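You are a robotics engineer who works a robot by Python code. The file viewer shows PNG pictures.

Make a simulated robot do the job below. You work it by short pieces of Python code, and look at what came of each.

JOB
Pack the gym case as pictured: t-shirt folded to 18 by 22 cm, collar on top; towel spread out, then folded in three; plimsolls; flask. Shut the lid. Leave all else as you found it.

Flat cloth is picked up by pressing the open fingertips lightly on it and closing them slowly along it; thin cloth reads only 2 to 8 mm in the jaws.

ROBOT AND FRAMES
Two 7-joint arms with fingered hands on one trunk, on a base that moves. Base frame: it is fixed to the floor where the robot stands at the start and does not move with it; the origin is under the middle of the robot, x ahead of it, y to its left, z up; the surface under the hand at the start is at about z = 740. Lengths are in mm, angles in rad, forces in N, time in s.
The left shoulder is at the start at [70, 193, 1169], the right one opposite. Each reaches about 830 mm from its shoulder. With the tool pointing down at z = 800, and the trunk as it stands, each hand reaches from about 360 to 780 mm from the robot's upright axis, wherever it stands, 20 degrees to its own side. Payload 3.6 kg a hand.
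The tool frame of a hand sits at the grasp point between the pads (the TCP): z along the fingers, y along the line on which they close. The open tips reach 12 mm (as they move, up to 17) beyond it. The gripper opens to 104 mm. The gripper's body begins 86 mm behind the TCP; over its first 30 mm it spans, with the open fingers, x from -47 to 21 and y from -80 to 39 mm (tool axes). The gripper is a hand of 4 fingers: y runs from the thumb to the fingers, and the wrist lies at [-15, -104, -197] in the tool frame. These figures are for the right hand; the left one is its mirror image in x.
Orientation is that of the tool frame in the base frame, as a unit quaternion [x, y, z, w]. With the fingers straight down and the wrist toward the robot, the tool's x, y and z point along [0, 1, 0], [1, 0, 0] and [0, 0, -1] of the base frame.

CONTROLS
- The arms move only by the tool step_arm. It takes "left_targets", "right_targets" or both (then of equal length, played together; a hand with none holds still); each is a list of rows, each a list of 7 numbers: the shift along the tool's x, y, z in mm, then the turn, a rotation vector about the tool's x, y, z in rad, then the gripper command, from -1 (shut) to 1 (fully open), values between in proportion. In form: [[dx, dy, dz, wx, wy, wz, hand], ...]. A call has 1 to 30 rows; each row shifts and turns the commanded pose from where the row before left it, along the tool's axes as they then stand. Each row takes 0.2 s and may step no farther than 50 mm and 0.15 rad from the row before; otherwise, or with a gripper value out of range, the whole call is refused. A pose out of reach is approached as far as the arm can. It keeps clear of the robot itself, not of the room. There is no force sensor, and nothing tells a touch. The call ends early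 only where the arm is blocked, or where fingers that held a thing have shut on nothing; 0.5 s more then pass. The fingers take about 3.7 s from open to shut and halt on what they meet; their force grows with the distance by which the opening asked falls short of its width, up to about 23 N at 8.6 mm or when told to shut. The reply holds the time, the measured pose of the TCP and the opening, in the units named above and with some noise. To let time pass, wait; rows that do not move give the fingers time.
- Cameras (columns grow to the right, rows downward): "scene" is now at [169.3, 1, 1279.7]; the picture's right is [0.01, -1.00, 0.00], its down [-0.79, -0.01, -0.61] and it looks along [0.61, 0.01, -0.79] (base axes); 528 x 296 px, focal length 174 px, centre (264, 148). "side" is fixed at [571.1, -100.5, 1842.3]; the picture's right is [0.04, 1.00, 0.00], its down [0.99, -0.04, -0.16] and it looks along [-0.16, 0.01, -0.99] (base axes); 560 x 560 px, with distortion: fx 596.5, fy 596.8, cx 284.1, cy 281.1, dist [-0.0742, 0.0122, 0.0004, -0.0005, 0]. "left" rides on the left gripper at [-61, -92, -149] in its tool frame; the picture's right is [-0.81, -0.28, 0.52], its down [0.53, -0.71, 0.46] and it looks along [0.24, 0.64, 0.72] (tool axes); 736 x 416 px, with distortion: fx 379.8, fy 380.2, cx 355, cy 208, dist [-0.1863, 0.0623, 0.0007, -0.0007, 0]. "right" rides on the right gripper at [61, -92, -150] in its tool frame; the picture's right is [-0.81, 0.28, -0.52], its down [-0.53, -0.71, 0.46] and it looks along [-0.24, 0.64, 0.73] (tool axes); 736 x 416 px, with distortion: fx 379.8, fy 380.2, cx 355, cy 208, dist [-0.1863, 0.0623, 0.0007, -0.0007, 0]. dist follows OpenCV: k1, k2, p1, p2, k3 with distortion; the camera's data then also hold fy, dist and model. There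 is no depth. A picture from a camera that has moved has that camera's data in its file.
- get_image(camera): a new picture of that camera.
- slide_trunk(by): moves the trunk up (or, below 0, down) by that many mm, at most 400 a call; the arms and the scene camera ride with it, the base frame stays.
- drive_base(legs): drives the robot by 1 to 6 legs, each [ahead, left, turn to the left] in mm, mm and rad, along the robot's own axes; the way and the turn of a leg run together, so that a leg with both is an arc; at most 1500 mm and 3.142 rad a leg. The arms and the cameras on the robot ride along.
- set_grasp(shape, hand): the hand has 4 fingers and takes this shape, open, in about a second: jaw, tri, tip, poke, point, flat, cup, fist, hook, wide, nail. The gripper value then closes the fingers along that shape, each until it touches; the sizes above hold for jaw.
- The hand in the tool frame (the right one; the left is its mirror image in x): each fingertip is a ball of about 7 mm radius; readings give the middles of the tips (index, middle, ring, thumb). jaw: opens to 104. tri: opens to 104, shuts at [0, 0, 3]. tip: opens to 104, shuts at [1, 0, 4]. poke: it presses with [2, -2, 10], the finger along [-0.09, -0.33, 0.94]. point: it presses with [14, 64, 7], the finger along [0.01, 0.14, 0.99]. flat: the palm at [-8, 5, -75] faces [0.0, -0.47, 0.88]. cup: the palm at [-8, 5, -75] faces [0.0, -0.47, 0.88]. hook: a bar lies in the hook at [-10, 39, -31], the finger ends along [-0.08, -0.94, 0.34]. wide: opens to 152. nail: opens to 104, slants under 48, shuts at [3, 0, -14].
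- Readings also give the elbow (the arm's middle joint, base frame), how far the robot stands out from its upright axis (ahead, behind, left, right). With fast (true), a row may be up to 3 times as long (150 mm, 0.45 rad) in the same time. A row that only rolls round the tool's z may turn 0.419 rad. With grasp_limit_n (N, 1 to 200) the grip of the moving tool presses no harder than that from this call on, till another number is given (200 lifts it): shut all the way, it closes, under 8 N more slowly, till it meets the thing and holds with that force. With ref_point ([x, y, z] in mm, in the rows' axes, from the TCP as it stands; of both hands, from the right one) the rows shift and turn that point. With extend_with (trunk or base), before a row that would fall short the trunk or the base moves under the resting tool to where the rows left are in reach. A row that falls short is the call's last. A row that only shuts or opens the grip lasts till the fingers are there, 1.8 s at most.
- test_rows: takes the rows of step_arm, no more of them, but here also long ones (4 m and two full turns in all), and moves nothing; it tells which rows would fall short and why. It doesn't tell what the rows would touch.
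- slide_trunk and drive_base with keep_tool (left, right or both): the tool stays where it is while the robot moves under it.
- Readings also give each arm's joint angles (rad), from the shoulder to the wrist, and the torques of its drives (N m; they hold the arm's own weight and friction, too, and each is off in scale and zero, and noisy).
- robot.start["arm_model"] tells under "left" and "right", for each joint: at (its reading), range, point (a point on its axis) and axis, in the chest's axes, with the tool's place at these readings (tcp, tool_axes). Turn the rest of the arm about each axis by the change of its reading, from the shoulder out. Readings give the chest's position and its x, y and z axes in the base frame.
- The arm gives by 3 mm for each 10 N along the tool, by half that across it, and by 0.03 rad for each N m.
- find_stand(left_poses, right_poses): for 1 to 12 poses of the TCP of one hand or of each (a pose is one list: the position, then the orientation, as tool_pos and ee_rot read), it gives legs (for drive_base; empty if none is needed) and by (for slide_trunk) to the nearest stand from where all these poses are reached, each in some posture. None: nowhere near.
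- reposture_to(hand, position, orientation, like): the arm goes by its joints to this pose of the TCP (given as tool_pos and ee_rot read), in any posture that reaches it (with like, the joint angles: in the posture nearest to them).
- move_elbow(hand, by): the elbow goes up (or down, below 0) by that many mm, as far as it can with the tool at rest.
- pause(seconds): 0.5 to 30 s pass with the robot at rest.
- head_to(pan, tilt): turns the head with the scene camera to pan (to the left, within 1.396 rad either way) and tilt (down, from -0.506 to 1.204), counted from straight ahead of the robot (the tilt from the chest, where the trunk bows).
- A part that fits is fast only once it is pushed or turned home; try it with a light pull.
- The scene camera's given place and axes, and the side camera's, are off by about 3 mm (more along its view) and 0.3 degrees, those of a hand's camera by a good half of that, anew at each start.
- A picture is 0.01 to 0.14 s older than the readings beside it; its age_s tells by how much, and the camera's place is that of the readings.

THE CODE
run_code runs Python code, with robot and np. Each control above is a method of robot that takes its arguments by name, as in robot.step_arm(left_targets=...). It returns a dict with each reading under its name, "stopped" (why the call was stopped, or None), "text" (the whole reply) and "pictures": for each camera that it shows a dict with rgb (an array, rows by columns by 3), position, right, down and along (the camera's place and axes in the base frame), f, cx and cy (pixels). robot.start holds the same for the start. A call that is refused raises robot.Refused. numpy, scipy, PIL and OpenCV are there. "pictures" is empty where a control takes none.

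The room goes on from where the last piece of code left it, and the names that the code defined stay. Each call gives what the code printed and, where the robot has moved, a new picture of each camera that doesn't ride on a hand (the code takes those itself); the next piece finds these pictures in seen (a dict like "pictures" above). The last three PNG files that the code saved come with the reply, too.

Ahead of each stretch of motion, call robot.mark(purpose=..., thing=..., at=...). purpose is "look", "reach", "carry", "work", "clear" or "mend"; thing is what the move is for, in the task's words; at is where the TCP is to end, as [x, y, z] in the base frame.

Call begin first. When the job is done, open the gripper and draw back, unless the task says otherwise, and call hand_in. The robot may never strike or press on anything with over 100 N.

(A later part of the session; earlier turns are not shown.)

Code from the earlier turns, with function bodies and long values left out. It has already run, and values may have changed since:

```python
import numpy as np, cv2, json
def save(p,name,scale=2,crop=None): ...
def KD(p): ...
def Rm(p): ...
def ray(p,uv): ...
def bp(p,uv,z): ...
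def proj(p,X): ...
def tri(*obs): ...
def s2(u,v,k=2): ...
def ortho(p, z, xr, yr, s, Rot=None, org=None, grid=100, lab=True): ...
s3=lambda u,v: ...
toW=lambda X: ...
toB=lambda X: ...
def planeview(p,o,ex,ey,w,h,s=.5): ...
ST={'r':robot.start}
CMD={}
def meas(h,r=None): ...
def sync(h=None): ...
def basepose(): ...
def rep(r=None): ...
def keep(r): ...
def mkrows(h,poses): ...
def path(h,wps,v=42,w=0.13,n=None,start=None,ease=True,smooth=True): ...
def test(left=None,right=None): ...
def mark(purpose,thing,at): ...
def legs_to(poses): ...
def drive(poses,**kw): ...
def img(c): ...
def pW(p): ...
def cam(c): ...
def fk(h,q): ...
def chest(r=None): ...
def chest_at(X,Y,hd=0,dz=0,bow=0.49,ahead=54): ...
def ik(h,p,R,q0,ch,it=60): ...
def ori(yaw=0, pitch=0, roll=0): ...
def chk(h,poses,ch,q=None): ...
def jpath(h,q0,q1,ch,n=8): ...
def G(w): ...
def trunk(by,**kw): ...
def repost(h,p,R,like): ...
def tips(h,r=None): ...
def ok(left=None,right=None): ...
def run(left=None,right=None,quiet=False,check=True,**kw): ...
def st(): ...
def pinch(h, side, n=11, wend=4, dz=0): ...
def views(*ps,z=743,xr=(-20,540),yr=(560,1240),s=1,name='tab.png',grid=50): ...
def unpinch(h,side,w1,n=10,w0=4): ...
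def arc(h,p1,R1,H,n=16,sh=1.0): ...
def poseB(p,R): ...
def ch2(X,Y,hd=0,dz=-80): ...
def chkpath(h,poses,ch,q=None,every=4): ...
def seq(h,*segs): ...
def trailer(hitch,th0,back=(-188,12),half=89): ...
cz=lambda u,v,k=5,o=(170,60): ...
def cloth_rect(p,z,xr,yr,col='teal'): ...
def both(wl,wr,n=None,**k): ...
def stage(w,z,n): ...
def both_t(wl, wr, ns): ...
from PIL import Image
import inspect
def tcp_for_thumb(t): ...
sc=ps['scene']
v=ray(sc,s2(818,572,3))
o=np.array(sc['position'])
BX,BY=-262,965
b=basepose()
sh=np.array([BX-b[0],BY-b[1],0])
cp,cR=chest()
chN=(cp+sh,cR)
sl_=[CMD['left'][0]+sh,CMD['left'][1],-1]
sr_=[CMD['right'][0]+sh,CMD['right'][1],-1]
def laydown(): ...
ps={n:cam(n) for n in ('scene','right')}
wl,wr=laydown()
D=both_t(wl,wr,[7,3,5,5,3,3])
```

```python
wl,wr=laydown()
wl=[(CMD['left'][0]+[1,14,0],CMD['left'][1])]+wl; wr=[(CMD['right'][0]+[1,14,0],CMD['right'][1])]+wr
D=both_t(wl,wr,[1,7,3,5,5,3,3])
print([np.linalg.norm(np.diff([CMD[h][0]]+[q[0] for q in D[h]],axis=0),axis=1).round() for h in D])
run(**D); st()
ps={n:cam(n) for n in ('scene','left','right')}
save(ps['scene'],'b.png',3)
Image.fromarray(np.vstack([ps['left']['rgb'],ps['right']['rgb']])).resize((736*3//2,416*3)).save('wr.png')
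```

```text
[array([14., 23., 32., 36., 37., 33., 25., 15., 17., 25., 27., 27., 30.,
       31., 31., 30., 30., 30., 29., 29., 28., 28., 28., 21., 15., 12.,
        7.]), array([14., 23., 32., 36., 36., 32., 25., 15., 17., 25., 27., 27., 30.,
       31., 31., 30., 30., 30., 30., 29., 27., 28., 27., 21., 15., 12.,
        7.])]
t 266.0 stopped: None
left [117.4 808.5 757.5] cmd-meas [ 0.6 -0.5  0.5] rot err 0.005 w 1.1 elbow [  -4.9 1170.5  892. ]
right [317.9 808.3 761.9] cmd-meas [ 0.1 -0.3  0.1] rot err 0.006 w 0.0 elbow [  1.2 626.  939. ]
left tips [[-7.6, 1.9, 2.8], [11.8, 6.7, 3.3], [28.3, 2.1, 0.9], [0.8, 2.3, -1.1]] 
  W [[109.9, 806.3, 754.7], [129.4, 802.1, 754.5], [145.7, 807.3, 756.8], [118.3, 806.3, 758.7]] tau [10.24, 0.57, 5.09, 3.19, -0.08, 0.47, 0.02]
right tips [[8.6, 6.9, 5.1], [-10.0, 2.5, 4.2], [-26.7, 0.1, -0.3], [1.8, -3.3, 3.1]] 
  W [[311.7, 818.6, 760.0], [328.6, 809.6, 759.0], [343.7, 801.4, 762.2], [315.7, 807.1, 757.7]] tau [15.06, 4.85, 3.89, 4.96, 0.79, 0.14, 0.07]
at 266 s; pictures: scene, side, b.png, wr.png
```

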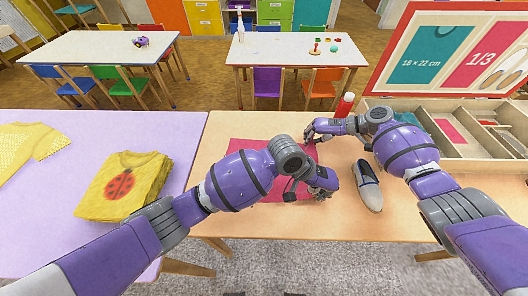

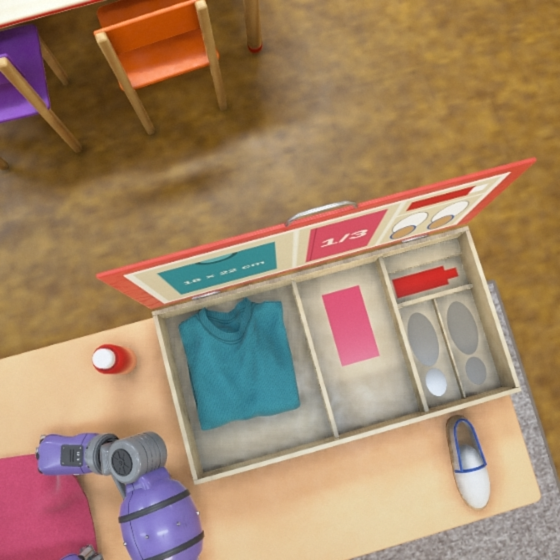

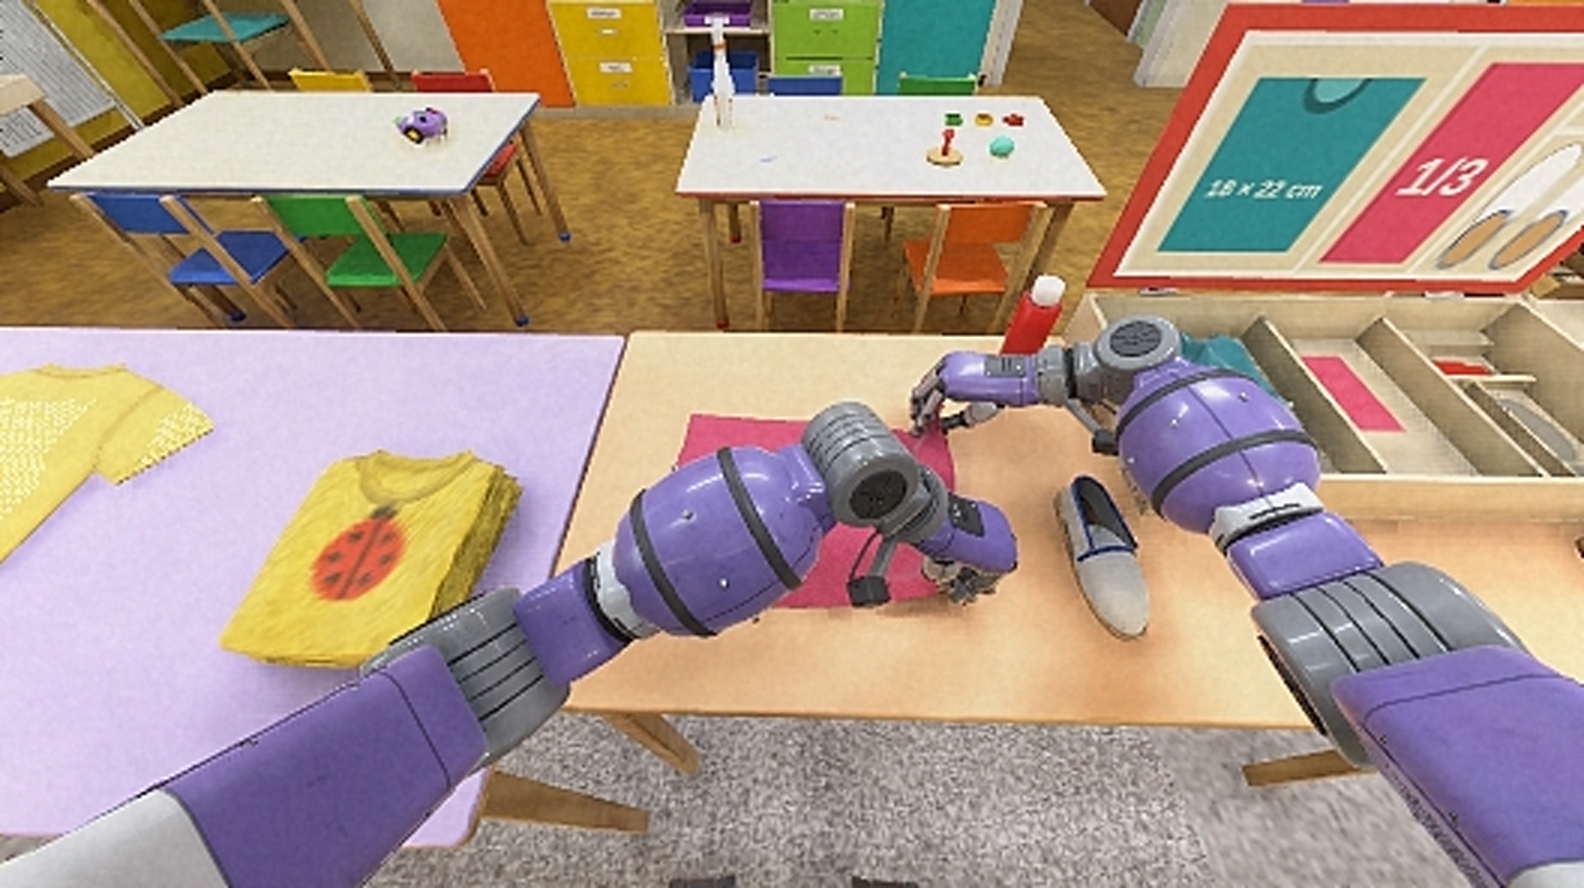

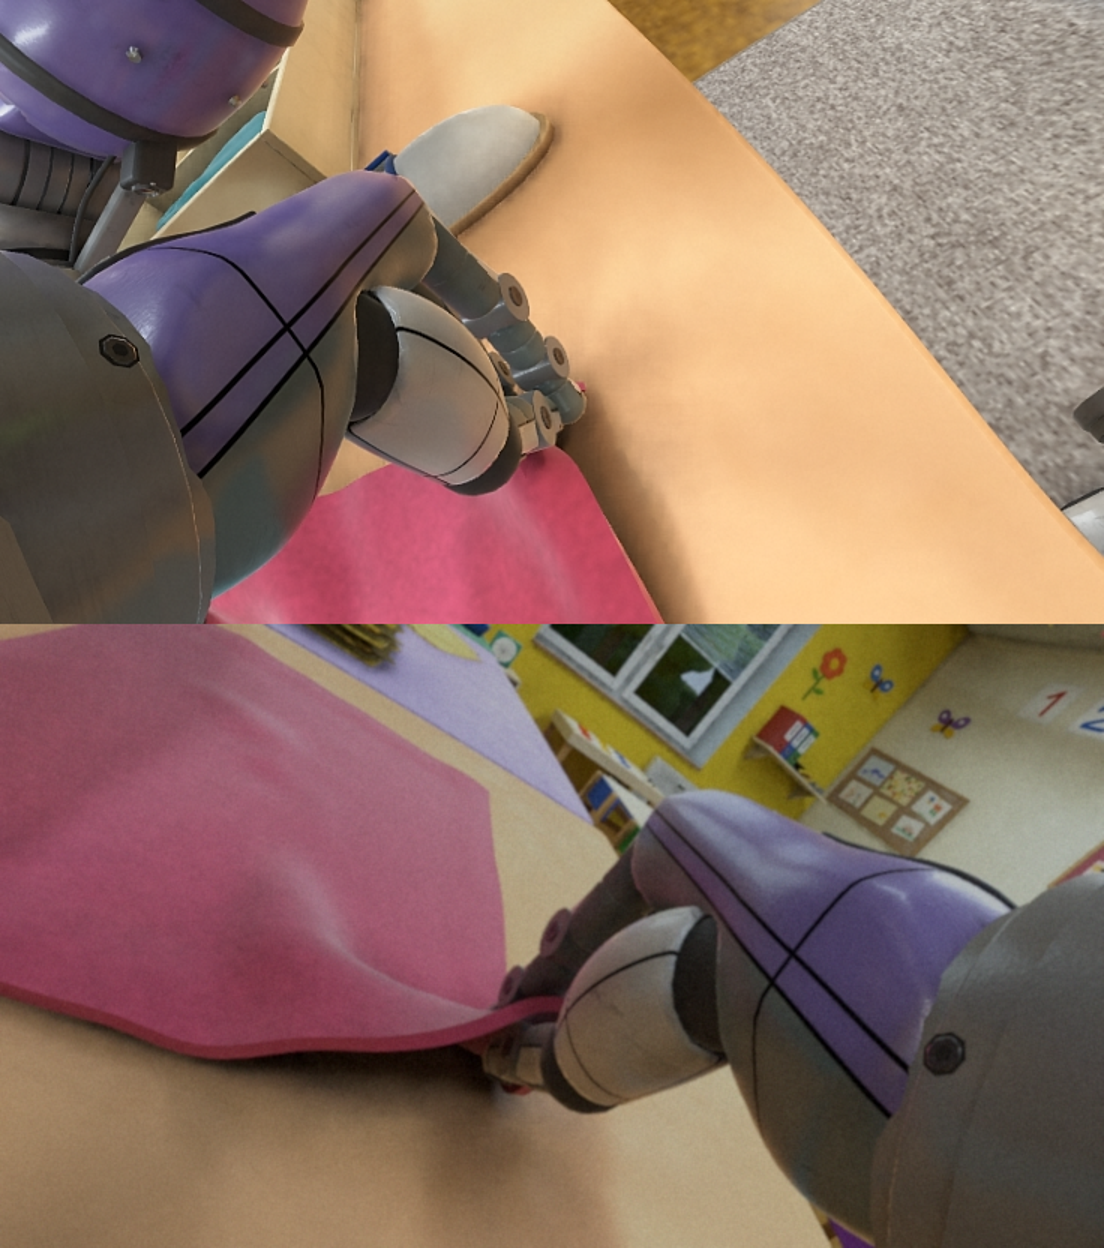

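```python
print(tri((ps['scene'],s2(692,415,3)),(ps['right'],s2(488,792-624,1.5))), bp(ps['scene'],s2(692,415,3),743))
mark('clear','towel, spread out',(118,830,860))
pl,Rl,_=CMD['left']; pr,Rr_,_=CMD['right']
L=[];Rr=[]
for i in range(1,9):
    u=i/8; w=44*u
    L.append((pl+[0,-8*u,3*u+6*u*u],Rl,G(w)))
    yv=Rr_[:,1]; th0=pr-yv*4; thumb=th0+np.array([-8*u,-42*u,-3*min(1,2*u)])
    Rr.append((thumb+yv*(4+w/2),Rr_,G(w)))
L+=path('left',[((118,815,815),ori(-86,4)),((120,900,860),ori(-84,6),G(48))],start=L[-1],n=8)
Rr+=path('right',[((312,775,815),ori(76,18)),((316,900,860),ori(78,8),G(48))],start=Rr[-1],n=8)
print(np.array([q[0] for q in Rr]).round())
run(L,Rr)
ps={n:cam(n) for n in ('scene','left','right','side')}
views(ps['scene'],ps['left'],ps['right'],z=743,xr=(40,420),yr=(720,1200),s=.8)
```

```text
(array([ 352.1, 1099. ,  744.3]), [array([-0. ,  0.2]), array([ 0.5, -0. ])]) [ 354.1 1099.4  743. ]
[[318. 805. 762.]
 [317. 802. 763.]
 [317. 800. 763.]
 [317. 797. 763.]
 [316. 794. 765.]
 [316. 791. 766.]
 [316. 788. 767.]
 [315. 785. 768.]
 [314. 780. 784.]
 [312. 775. 809.]
 [312. 777. 824.]
 [312. 789. 836.]
 [313. 809. 847.]
 [313. 838. 855.]
 [315. 876. 859.]
 [316. 900. 860.]]
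t 269.7 stopped: None
left [119.8 901.  859.4] cmd-meas [ 0.2 -1.   0.6] rot err 0.007 w 46.8 elbow [  -3.4 1249.3  911. ]
right [316.  900.8 860.1] cmd-meas [-0.  -0.8 -0.1] rot err 0.006 w 47.5 elbow [ 50.2 646.1 982. ]
at 270 s; pictures: scene, side, tab.png
```

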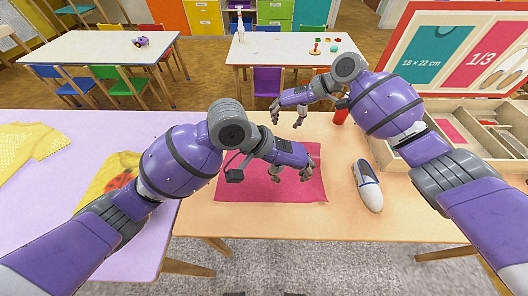

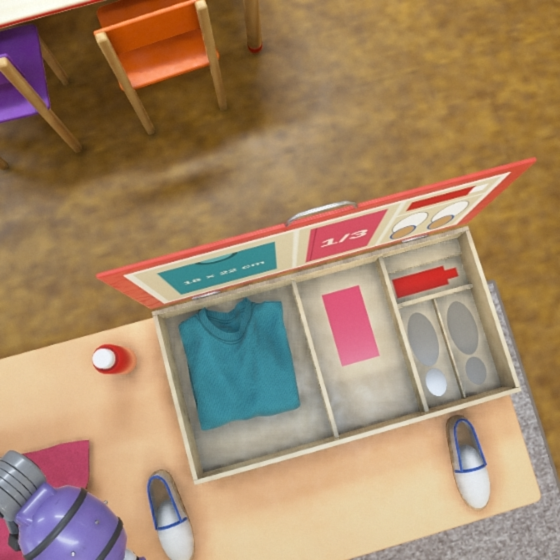

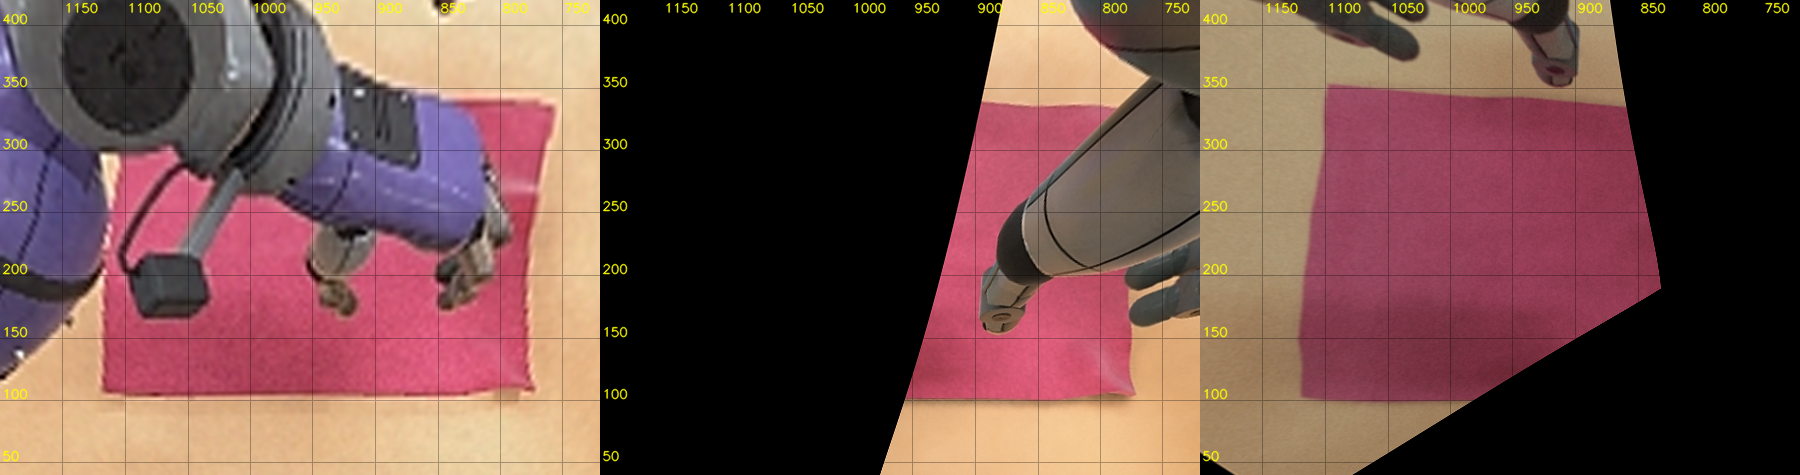

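```python
RL=ori(-90,0); RR=ori(84,0)
pL=np.array([130,1120-34,751.5]); pR=np.array([316,1101-34,751.5])
wl=[(pL+[0,-25,70],RL,G(46)),(pL+[0,0,14],RL,G(46))]; wr=[(pR+[0,-25,70],RR,G(46)),(pR+[0,0,14],RR,G(46))]
D=both(wl,wr,v=34)
chkpath('left',D['left'],chest(),q=ST['r']['left_joint angles'],every=4); chkpath('right',D['right'],chest(),q=ST['r']['right_joint angles'],every=4)
mark('reach','towel, left edge',pL)
run(**D); st()
ps={n:cam(n) for n in ('scene','left','right','side')}
views(ps['scene'],ps['left'],ps['right'],z=743,xr=(40,420),yr=(720,1200),s=.8)
```

```text
l 0 [122. 924. 859.] err 0 mg 0.40 j4 [1.38, 0.6, -1.1, 2.11, 1.21, -1.14, -0.19] elb [  24. 1309.  976.] wr [ 125. 1047. 1046.]
   l 4 [ 130. 1049.  829.] err 0 mg 0.43 j4 [1.36, 0.94, -1.1, 2.09, 1.5, -1.08, -0.6] elb [ -27. 1390. 1016.] wr [ 143. 1156. 1025.]
   l 7 [ 130. 1086.  766.] err 0 mg 0.55 j4 [1.22, 0.97, -1.1, 1.96, 1.51, -1.01, -0.83] elb [ -53. 1397. 1002.] wr [ 145. 1190.  963.]
left worst margin (np.float64(0.3842953180095994), 1, np.int64(4)) max err 0
   r 0 [316. 921. 859.] err 0 mg 0.81 j6 [1.51, 0.49, -0.92, 1.35, 1.52, -1.19, -0.79] elb [  61.  642. 1002.] wr [ 305.  793. 1042.]
   r 4 [ 316. 1034.  827.] err 0 mg 0.58 j2 [1.63, 0.18, -1.12, 1.08, 1.44, -1.14, -0.75] elb [  97.  740. 1017.] wr [ 319.  926. 1023.]
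   r 7 [ 316. 1067.  766.] err 0 mg 0.42 j2 [1.59, 0.02, -1.16, 0.82, 1.43, -1.04, -0.9] elb [  90.  790. 1003.] wr [320. 962. 963.]
right worst margin (np.float64(0.42035195593633123), 7, np.int64(2)) max err 0
t 271.8 stopped: None
left [ 129.9 1086.8  764.7] cmd-meas [ 0.1 -0.8  0.8] rot err 0.005 w 45.7 elbow [ -86.  1363.8  936. ]
right [ 315.4 1067.3  764.9] cmd-meas [ 0.6 -0.3  0.6] rot err 0.003 w 46.1 elbow [ 79.3 801.6 985. ]
left tips [[-5.4, 29.8, 4.0], [11.2, 30.5, 4.2], [27.6, 30.6, 0.7], [-0.2, -31.6, 3.6]] 
  W [[124.5, 1057.0, 760.8], [141.1, 1056.3, 760.6], [157.5, 1056.2, 764.0], [129.7, 1118.4, 761.0]] tau [9.85, 6.75, 5.83, 2.74, 0.07, 0.2, 0.0]
right tips [[5.9, 30.0, 4.0], [-10.7, 29.8, 3.4], [-27.9, 31.0, 0.0], [0.4, -30.9, 3.1]] 
  W [[312.6, 1097.7, 761.0], [329.1, 1095.8, 761.5], [346.4, 1095.2, 764.9], [311.7, 1036.6, 761.7]] tau [16.49, -1.83, 3.18, 4.94, 0.43, 0.44, 0.0]
at 272 s; pictures: scene, side, tab.png
```

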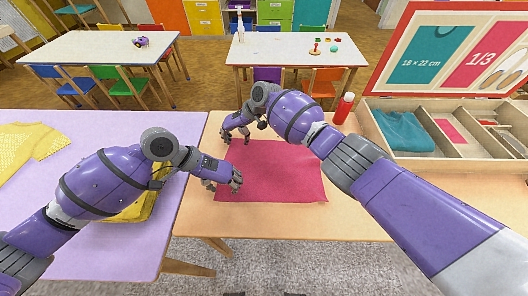

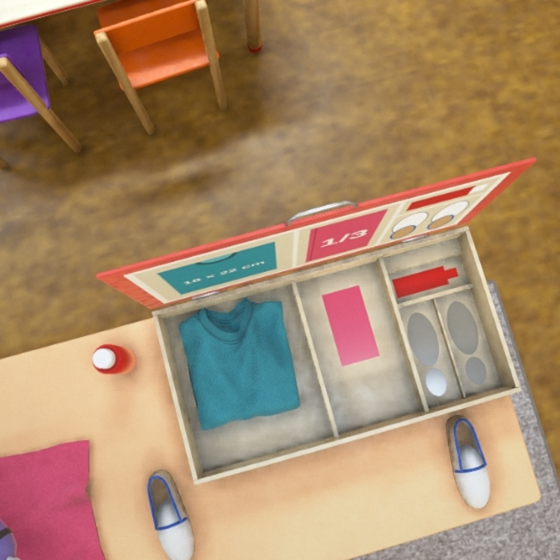

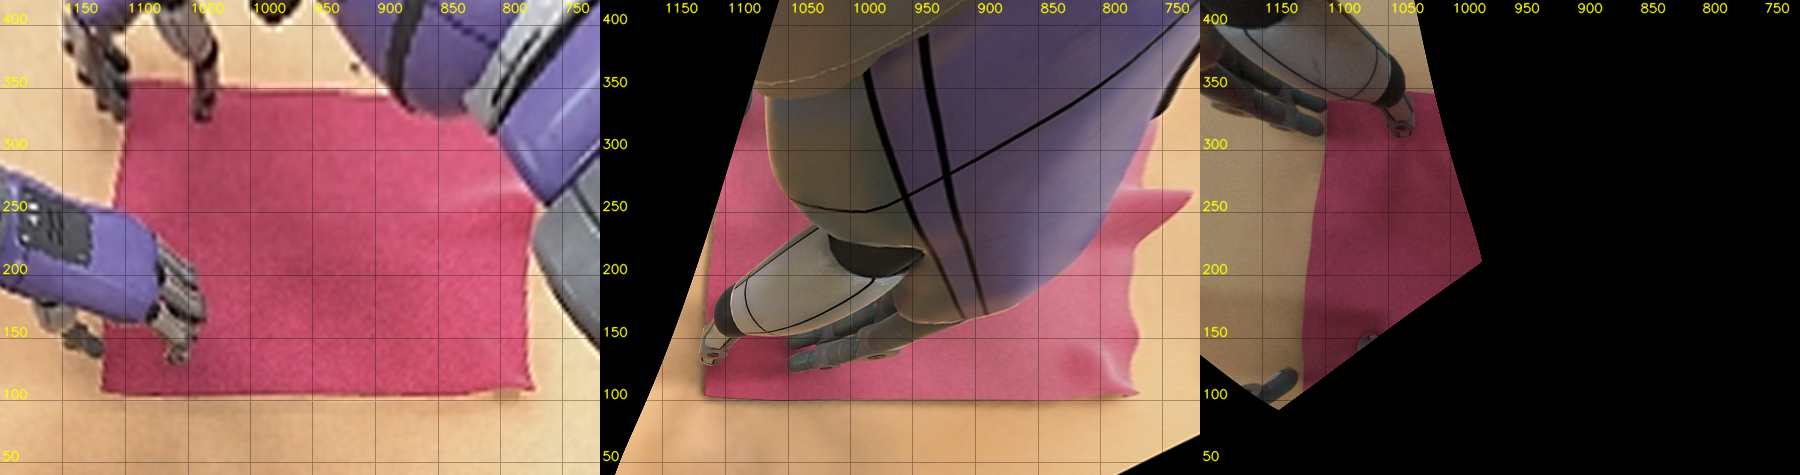

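```python
mark('work','towel, pinch the left edge',pL)
pL2=pL+[0,-6,-0.5]; pR2=pR+[0,-4,-0.5]
L=path('left',[(pL2+[0,0,5],),(pL2,)],n=4); Rr=path('right',[(pR2+[0,0,5],),(pR2,)],n=4)
c=dict(CMD); CMD['left']=list(L[-1]); CMD['right']=list(Rr[-1]); L+=pinch('left',0,n=11); Rr+=pinch('right',0,n=11); CMD.update(c)
run(L,Rr); st()
ps={n:cam(n) for n in ('scene','left','right','side')}
Image.fromarray(np.vstack([ps['left']['rgb'],ps['right']['rgb']])).resize((736*3//2,416*3)).save('wr.png')
views(ps['scene'],ps['left'],ps['right'],z=743,xr=(40,420),yr=(720,1200),s=.8)
```

```text
t 276.0 stopped: None
left [ 131.3 1078.9  753.7] cmd-meas [-1.3  1.1 -2.7] rot err 0.010 w 7.2 elbow [ -85.5 1357.5  931. ]
right [ 316.5 1063.6  753.4] cmd-meas [-0.5 -0.6 -2.4] rot err 0.008 w 6.5 elbow [ 77.6 803.1 982. ]
left tips [[-7.1, 10.6, 4.4], [10.9, 8.7, 2.8], [28.5, 6.3, 0.2], [-1.6, -6.6, 0.7]] 
  W [[124.2, 1068.2, 749.4], [142.2, 1070.1, 751.0], [159.8, 1072.6, 753.6], [129.7, 1085.5, 752.9]] tau [6.08, 6.16, 3.53, 1.03, -0.45, -0.62, 0.05]
right tips [[6.8, 9.2, 2.2], [-11.6, 9.1, 3.1], [-26.9, 4.6, 0.7], [1.3, -7.1, 1.0]] 
  W [[310.8, 1073.5, 751.3], [329.1, 1071.4, 750.4], [343.8, 1065.3, 752.8], [314.5, 1056.7, 752.3]] tau [14.62, -1.11, 2.1, 3.1, 0.15, 0.07, -0.03]
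at 276 s; pictures: scene, side, wr.png, tab.png
```

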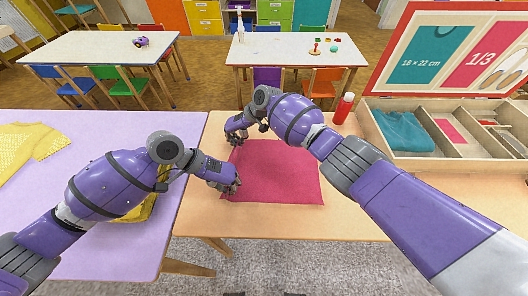

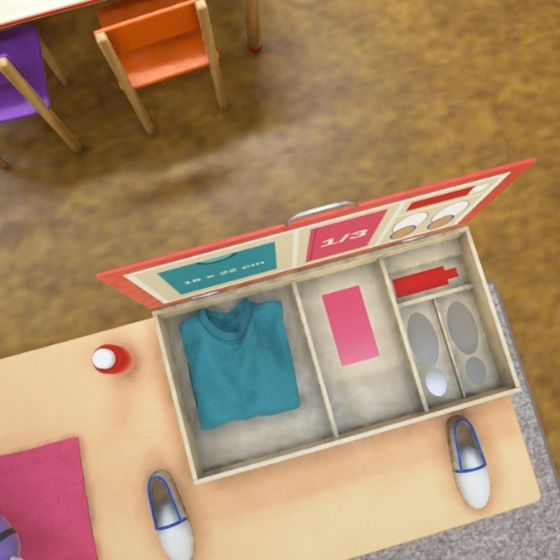

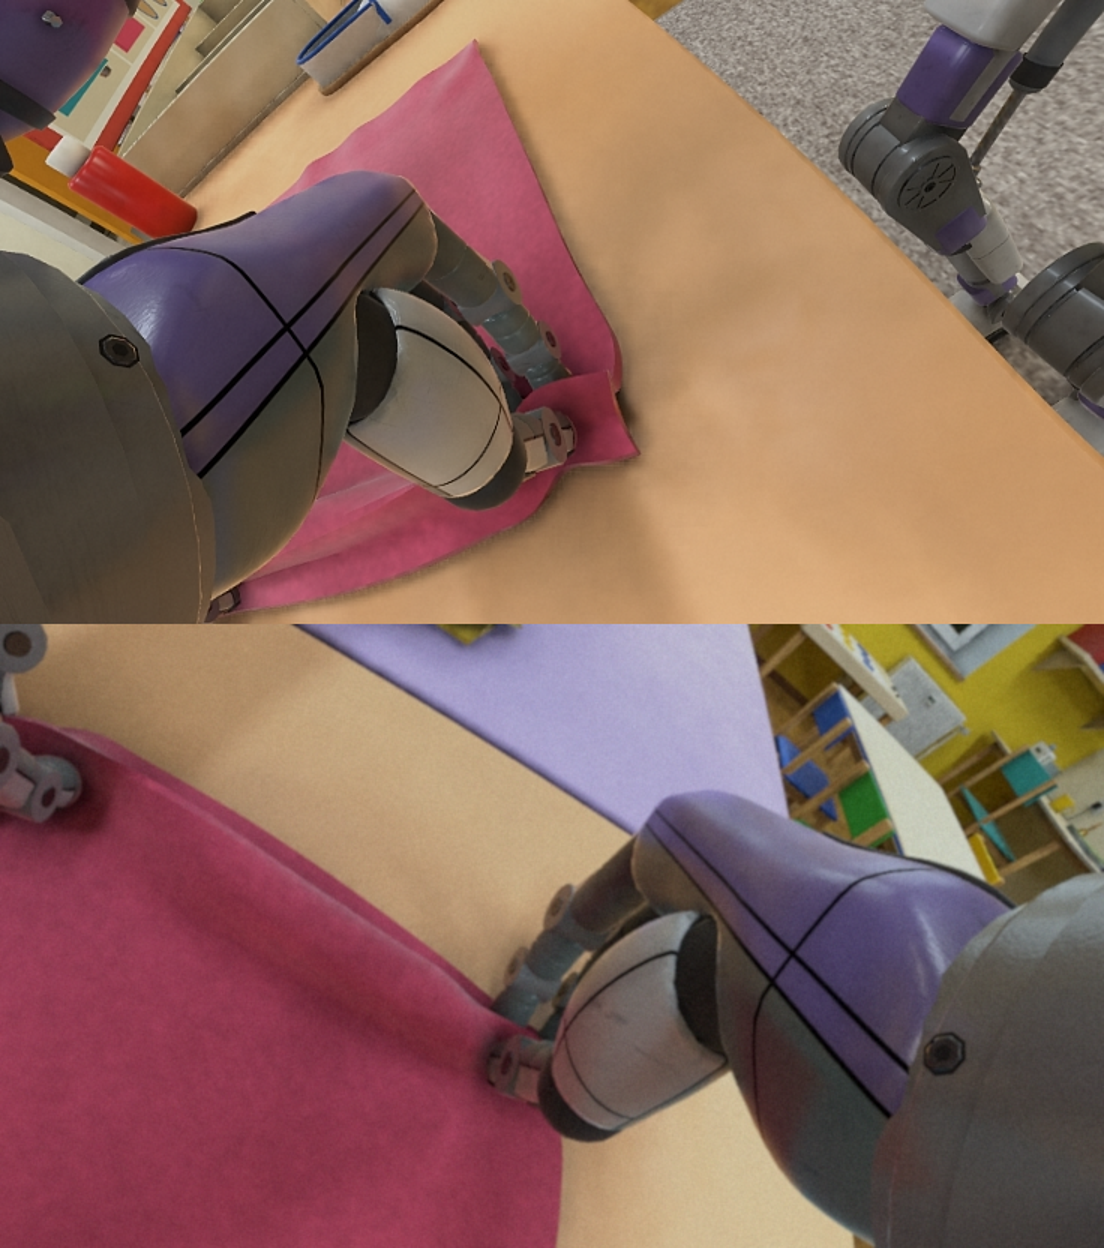

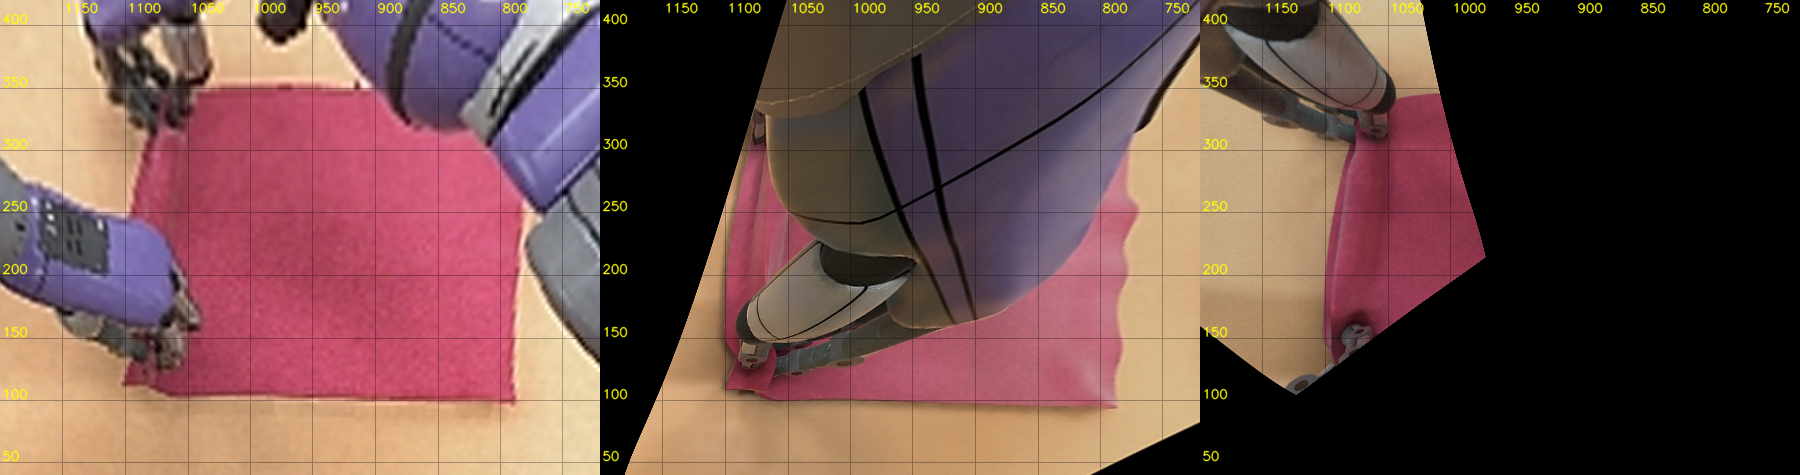

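```python
mark('work','towel, fold the left third over',(129,977,764))
L=arc('left',(129,977,765),ori(-90,-18),36,n=13); Rr=arc('right',(317,953,765),ori(84,22),38,n=13)
chkpath('left',L,chest(),q=ST['r']['left_joint angles'],every=6); chkpath('right',Rr,chest(),q=ST['r']['right_joint angles'],every=6)
run(L,Rr); st()
ps={n:cam(n) for n in ('scene','left','right','side')}
Image.fromarray(np.vstack([ps['left']['rgb'],ps['right']['rgb']])).resize((736*3//2,416*3)).save('wr.png')
views(ps['scene'],ps['left'],ps['right'],z=746,xr=(40,420),yr=(720,1200),s=.8)
```

```text
l 0 [ 130. 1079.  756.] err 0 mg 0.56 j4 [1.05, 0.88, -0.89, 1.95, 1.39, -1.14, -0.83] elb [ -66. 1379.  967.] wr [ 145. 1181.  955.]
   l 6 [ 129. 1021.  795.] err 0 mg 0.48 j4 [1.41, 0.75, -1.22, 2.03, 1.27, -1.22, -0.42] elb [   9. 1346.  997.] wr [ 144. 1090. 1007.]
   l 12 [129. 977. 765.] err 0 mg 0.60 j4 [1.54, 0.54, -1.45, 1.91, 1.15, -1.24, -0.25] elb [  53. 1290. 1000.] wr [ 144. 1015.  985.]
left worst margin (np.float64(0.4782768552329455), 5, np.int64(4)) max err 0
   r 0 [ 316. 1062.  757.] err 0 mg 0.42 j2 [1.55, 0.02, -1.09, 0.81, 1.39, -1.05, -0.94] elb [ 85. 789. 993.] wr [320. 953. 952.]
   r 6 [ 317. 1000.  797.] err 0 mg 0.68 j2 [1.45, 0.27, -0.95, 1.1, 1.54, -1.08, -1.02] elb [ 68. 707. 976.] wr [317. 856. 968.]
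   r 12 [317. 953. 765.] err 0 mg 0.69 j2 [1.29, 0.29, -0.69, 0.99, 1.64, -1.16, -1.35] elb [ 39. 696. 942.] wr [314. 782. 909.]
right worst margin (np.float64(0.41984611387073545), 0, np.int64(2)) max err 0
t 279.2 stopped: None
left [129.1 976.7 764.8] cmd-meas [-0.1  0.3  0.2] rot err 0.006 w 4.7 elbow [  -1.3 1254.   914. ]
right [317.  953.4 765.7] cmd-meas [-0.  -0.4 -0.7] rot err 0.004 w 3.6 elbow [ 38.6 700.3 939. ]
left tips [[-4.4, 10.5, 4.0], [11.3, 7.9, 3.1], [28.3, 3.6, 0.8], [-0.2, -5.7, 1.1]] 
  W [[124.6, 967.9, 757.8], [140.3, 970.1, 759.3], [157.3, 973.4, 762.8], [128.9, 982.4, 765.5]] tau [10.23, 2.98, 4.65, 2.93, 0.21, -0.22, 0.04]
right tips [[1.0, 9.7, 3.7], [-11.8, 8.1, 3.6], [-26.5, 4.4, -0.1], [-0.6, -6.0, 1.0]] 
  W [[317.1, 963.9, 765.9], [329.7, 961.0, 765.4], [343.8, 954.7, 767.4], [317.1, 948.2, 762.5]] tau [15.15, 1.87, 3.89, 4.06, 0.44, 0.64, -0.16]
at 279 s; pictures: scene, side, wr.png, tab.png
```

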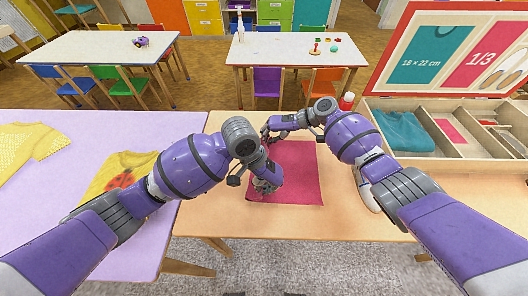

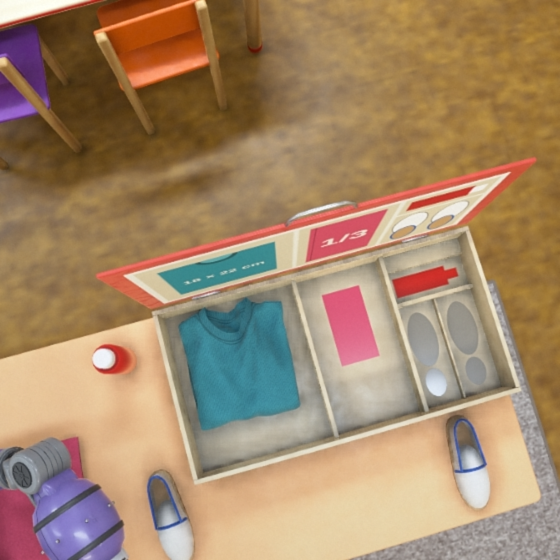

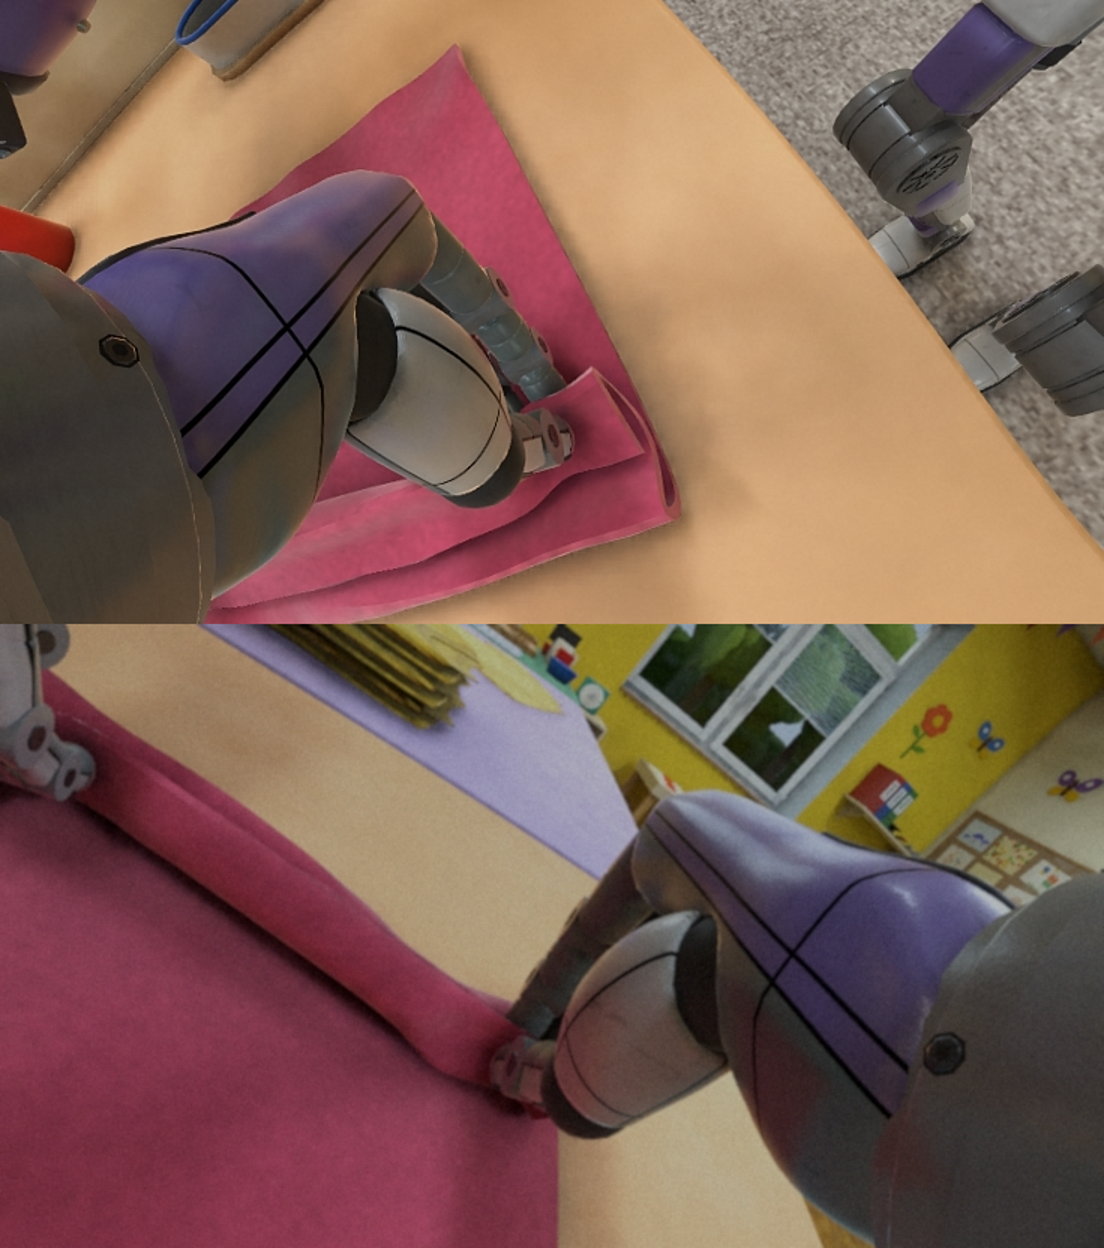

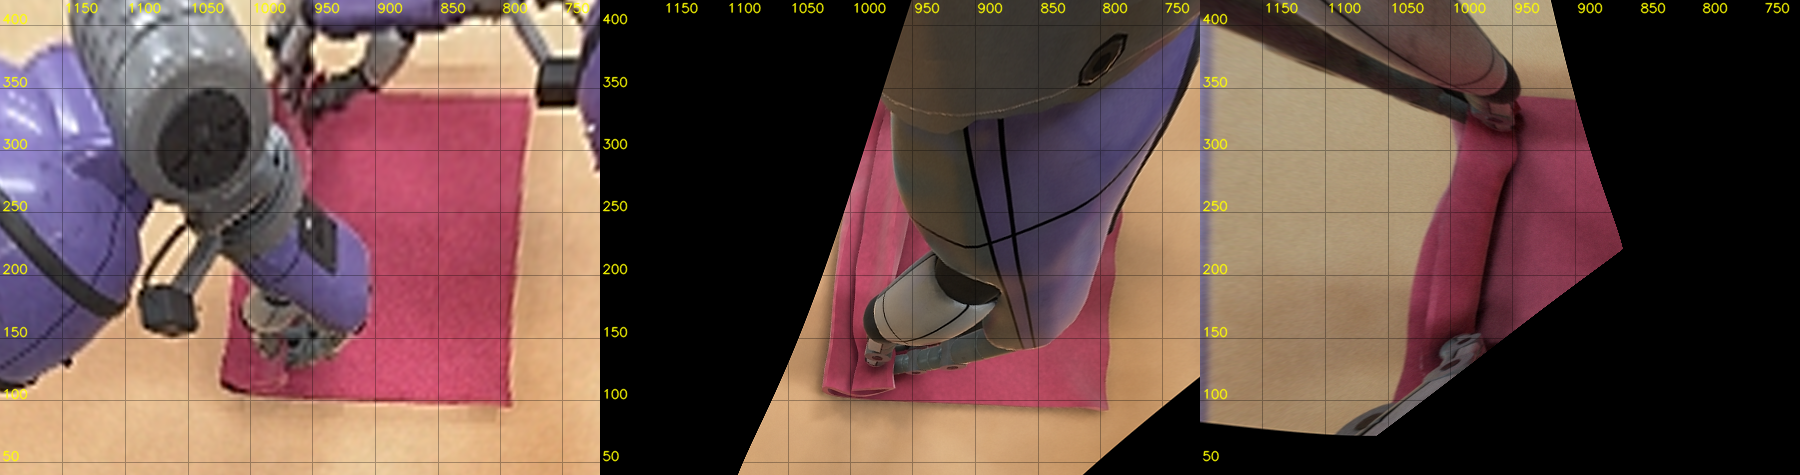

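```python
mark('clear','towel, first fold',(129,965,790))
L=path('left',[(CMD['left'][0]+[0,-2,8],ori(-90,-14),G(26)),(CMD['left'][0]+[0,-14,36],ori(-90,-6),G(60))],n=9)
Rr=path('right',[(CMD['right'][0]+[0,-2,8],ori(84,16),G(26)),(CMD['right'][0]+[0,-14,36],ori(84,6),G(60))],n=9)
run(L,Rr)
ps={n:cam(n) for n in ('scene','left','right','side')}
Image.fromarray(np.vstack([ps['left']['rgb'],ps['right']['rgb']])).resize((736*3//2,416*3)).save('wr.png')
views(ps['scene'],ps['left'],ps['right'],z=746,xr=(40,420),yr=(720,1200),s=.8)
```

```text
t 281.5 stopped: None
left [129.4 963.7 800.3] cmd-meas [-0.4 -0.7  0.7] rot err 0.007 w 58.3 elbow [ -13.6 1271.3  914. ]
right [317.8 939.5 801. ] cmd-meas [-0.8 -0.5  0. ] rot err 0.005 w 57.6 elbow [ 60.8 685.8 973. ]
at 281 s; pictures: scene, side, wr.png, tab.png
```

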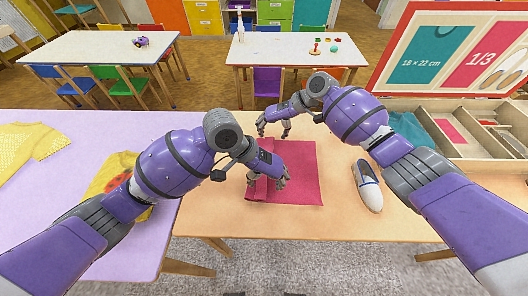

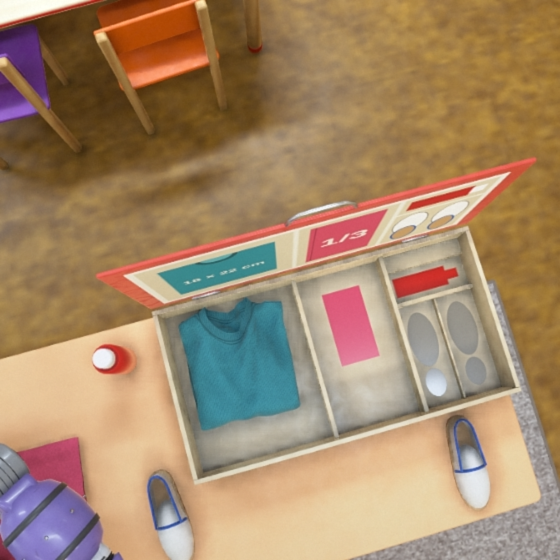

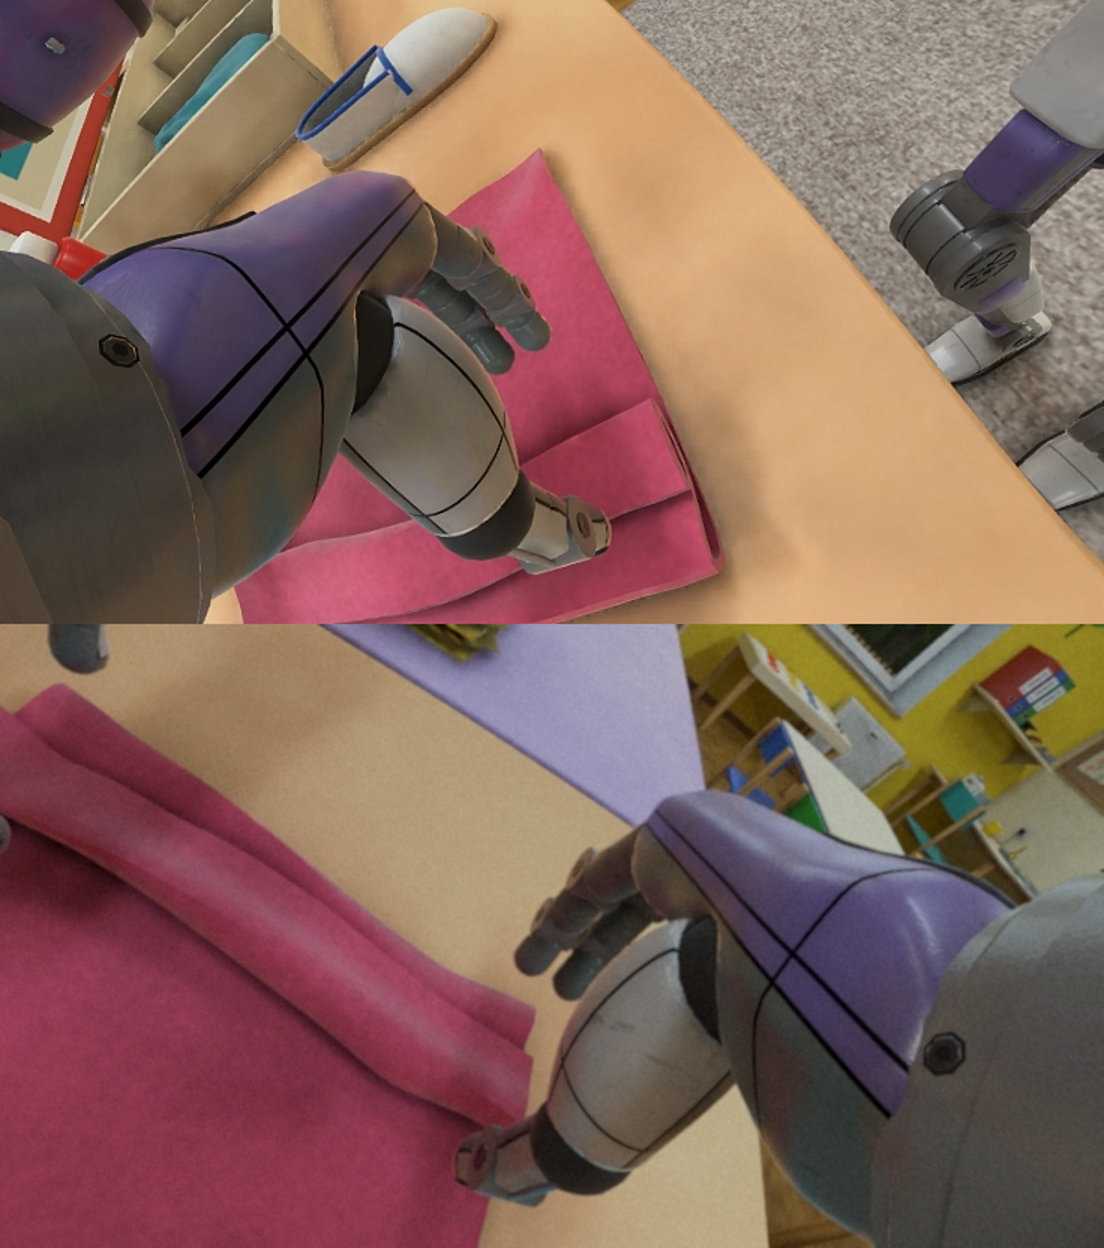

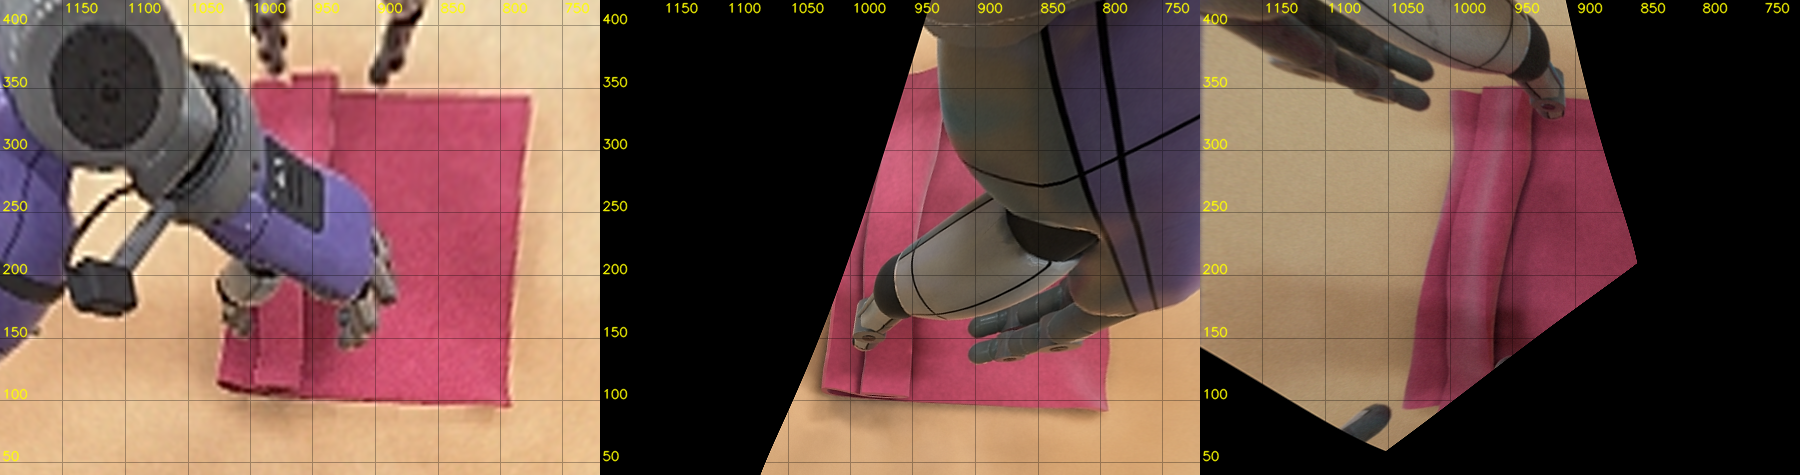

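```python
Image.fromarray(ps['left']['rgb'][240:400,380:520]).resize((840,960),Image.BICUBIC).save('a.png')
Image.fromarray(ps['right']['rgb'][220:380,260:400]).resize((840,960),Image.BICUBIC).save('b.png')
Image.fromarray(ps['scene']['rgb'][130:210,235:295]).resize((720,960),Image.BICUBIC).save('c.png')
for n in ('left','right','scene'): print(n,ps[n]['position'])
st()
```

```text
left [  68.3 1040.   958.7]
right [245.3 839.7 939.8]
scene [ -87.6  962.1 1254.6]
left tips [[-6.3, 37.3, 3.8], [10.4, 36.6, 3.8], [28.1, 36.5, 0.1], [-0.7, -37.0, 3.2]] 
  W [[122.9, 927.0, 792.8], [139.6, 927.6, 792.9], [157.3, 927.3, 796.6], [128.8, 1000.9, 800.8]] tau [10.76, 2.75, 5.44, 2.66, -0.04, 0.36, 0.05]
right tips [[5.5, 36.6, 4.0], [-10.4, 37.0, 4.3], [-27.9, 37.7, 1.5], [-0.7, -37.3, 2.9]] 
  W [[316.2, 976.7, 800.7], [332.1, 975.4, 800.4], [349.5, 974.0, 803.3], [314.6, 902.8, 794.4]] tau [16.87, 0.57, 4.38, 4.23, 0.72, 0.32, 0.01]
at 281 s; pictures: a.png, b.png, c.png
```

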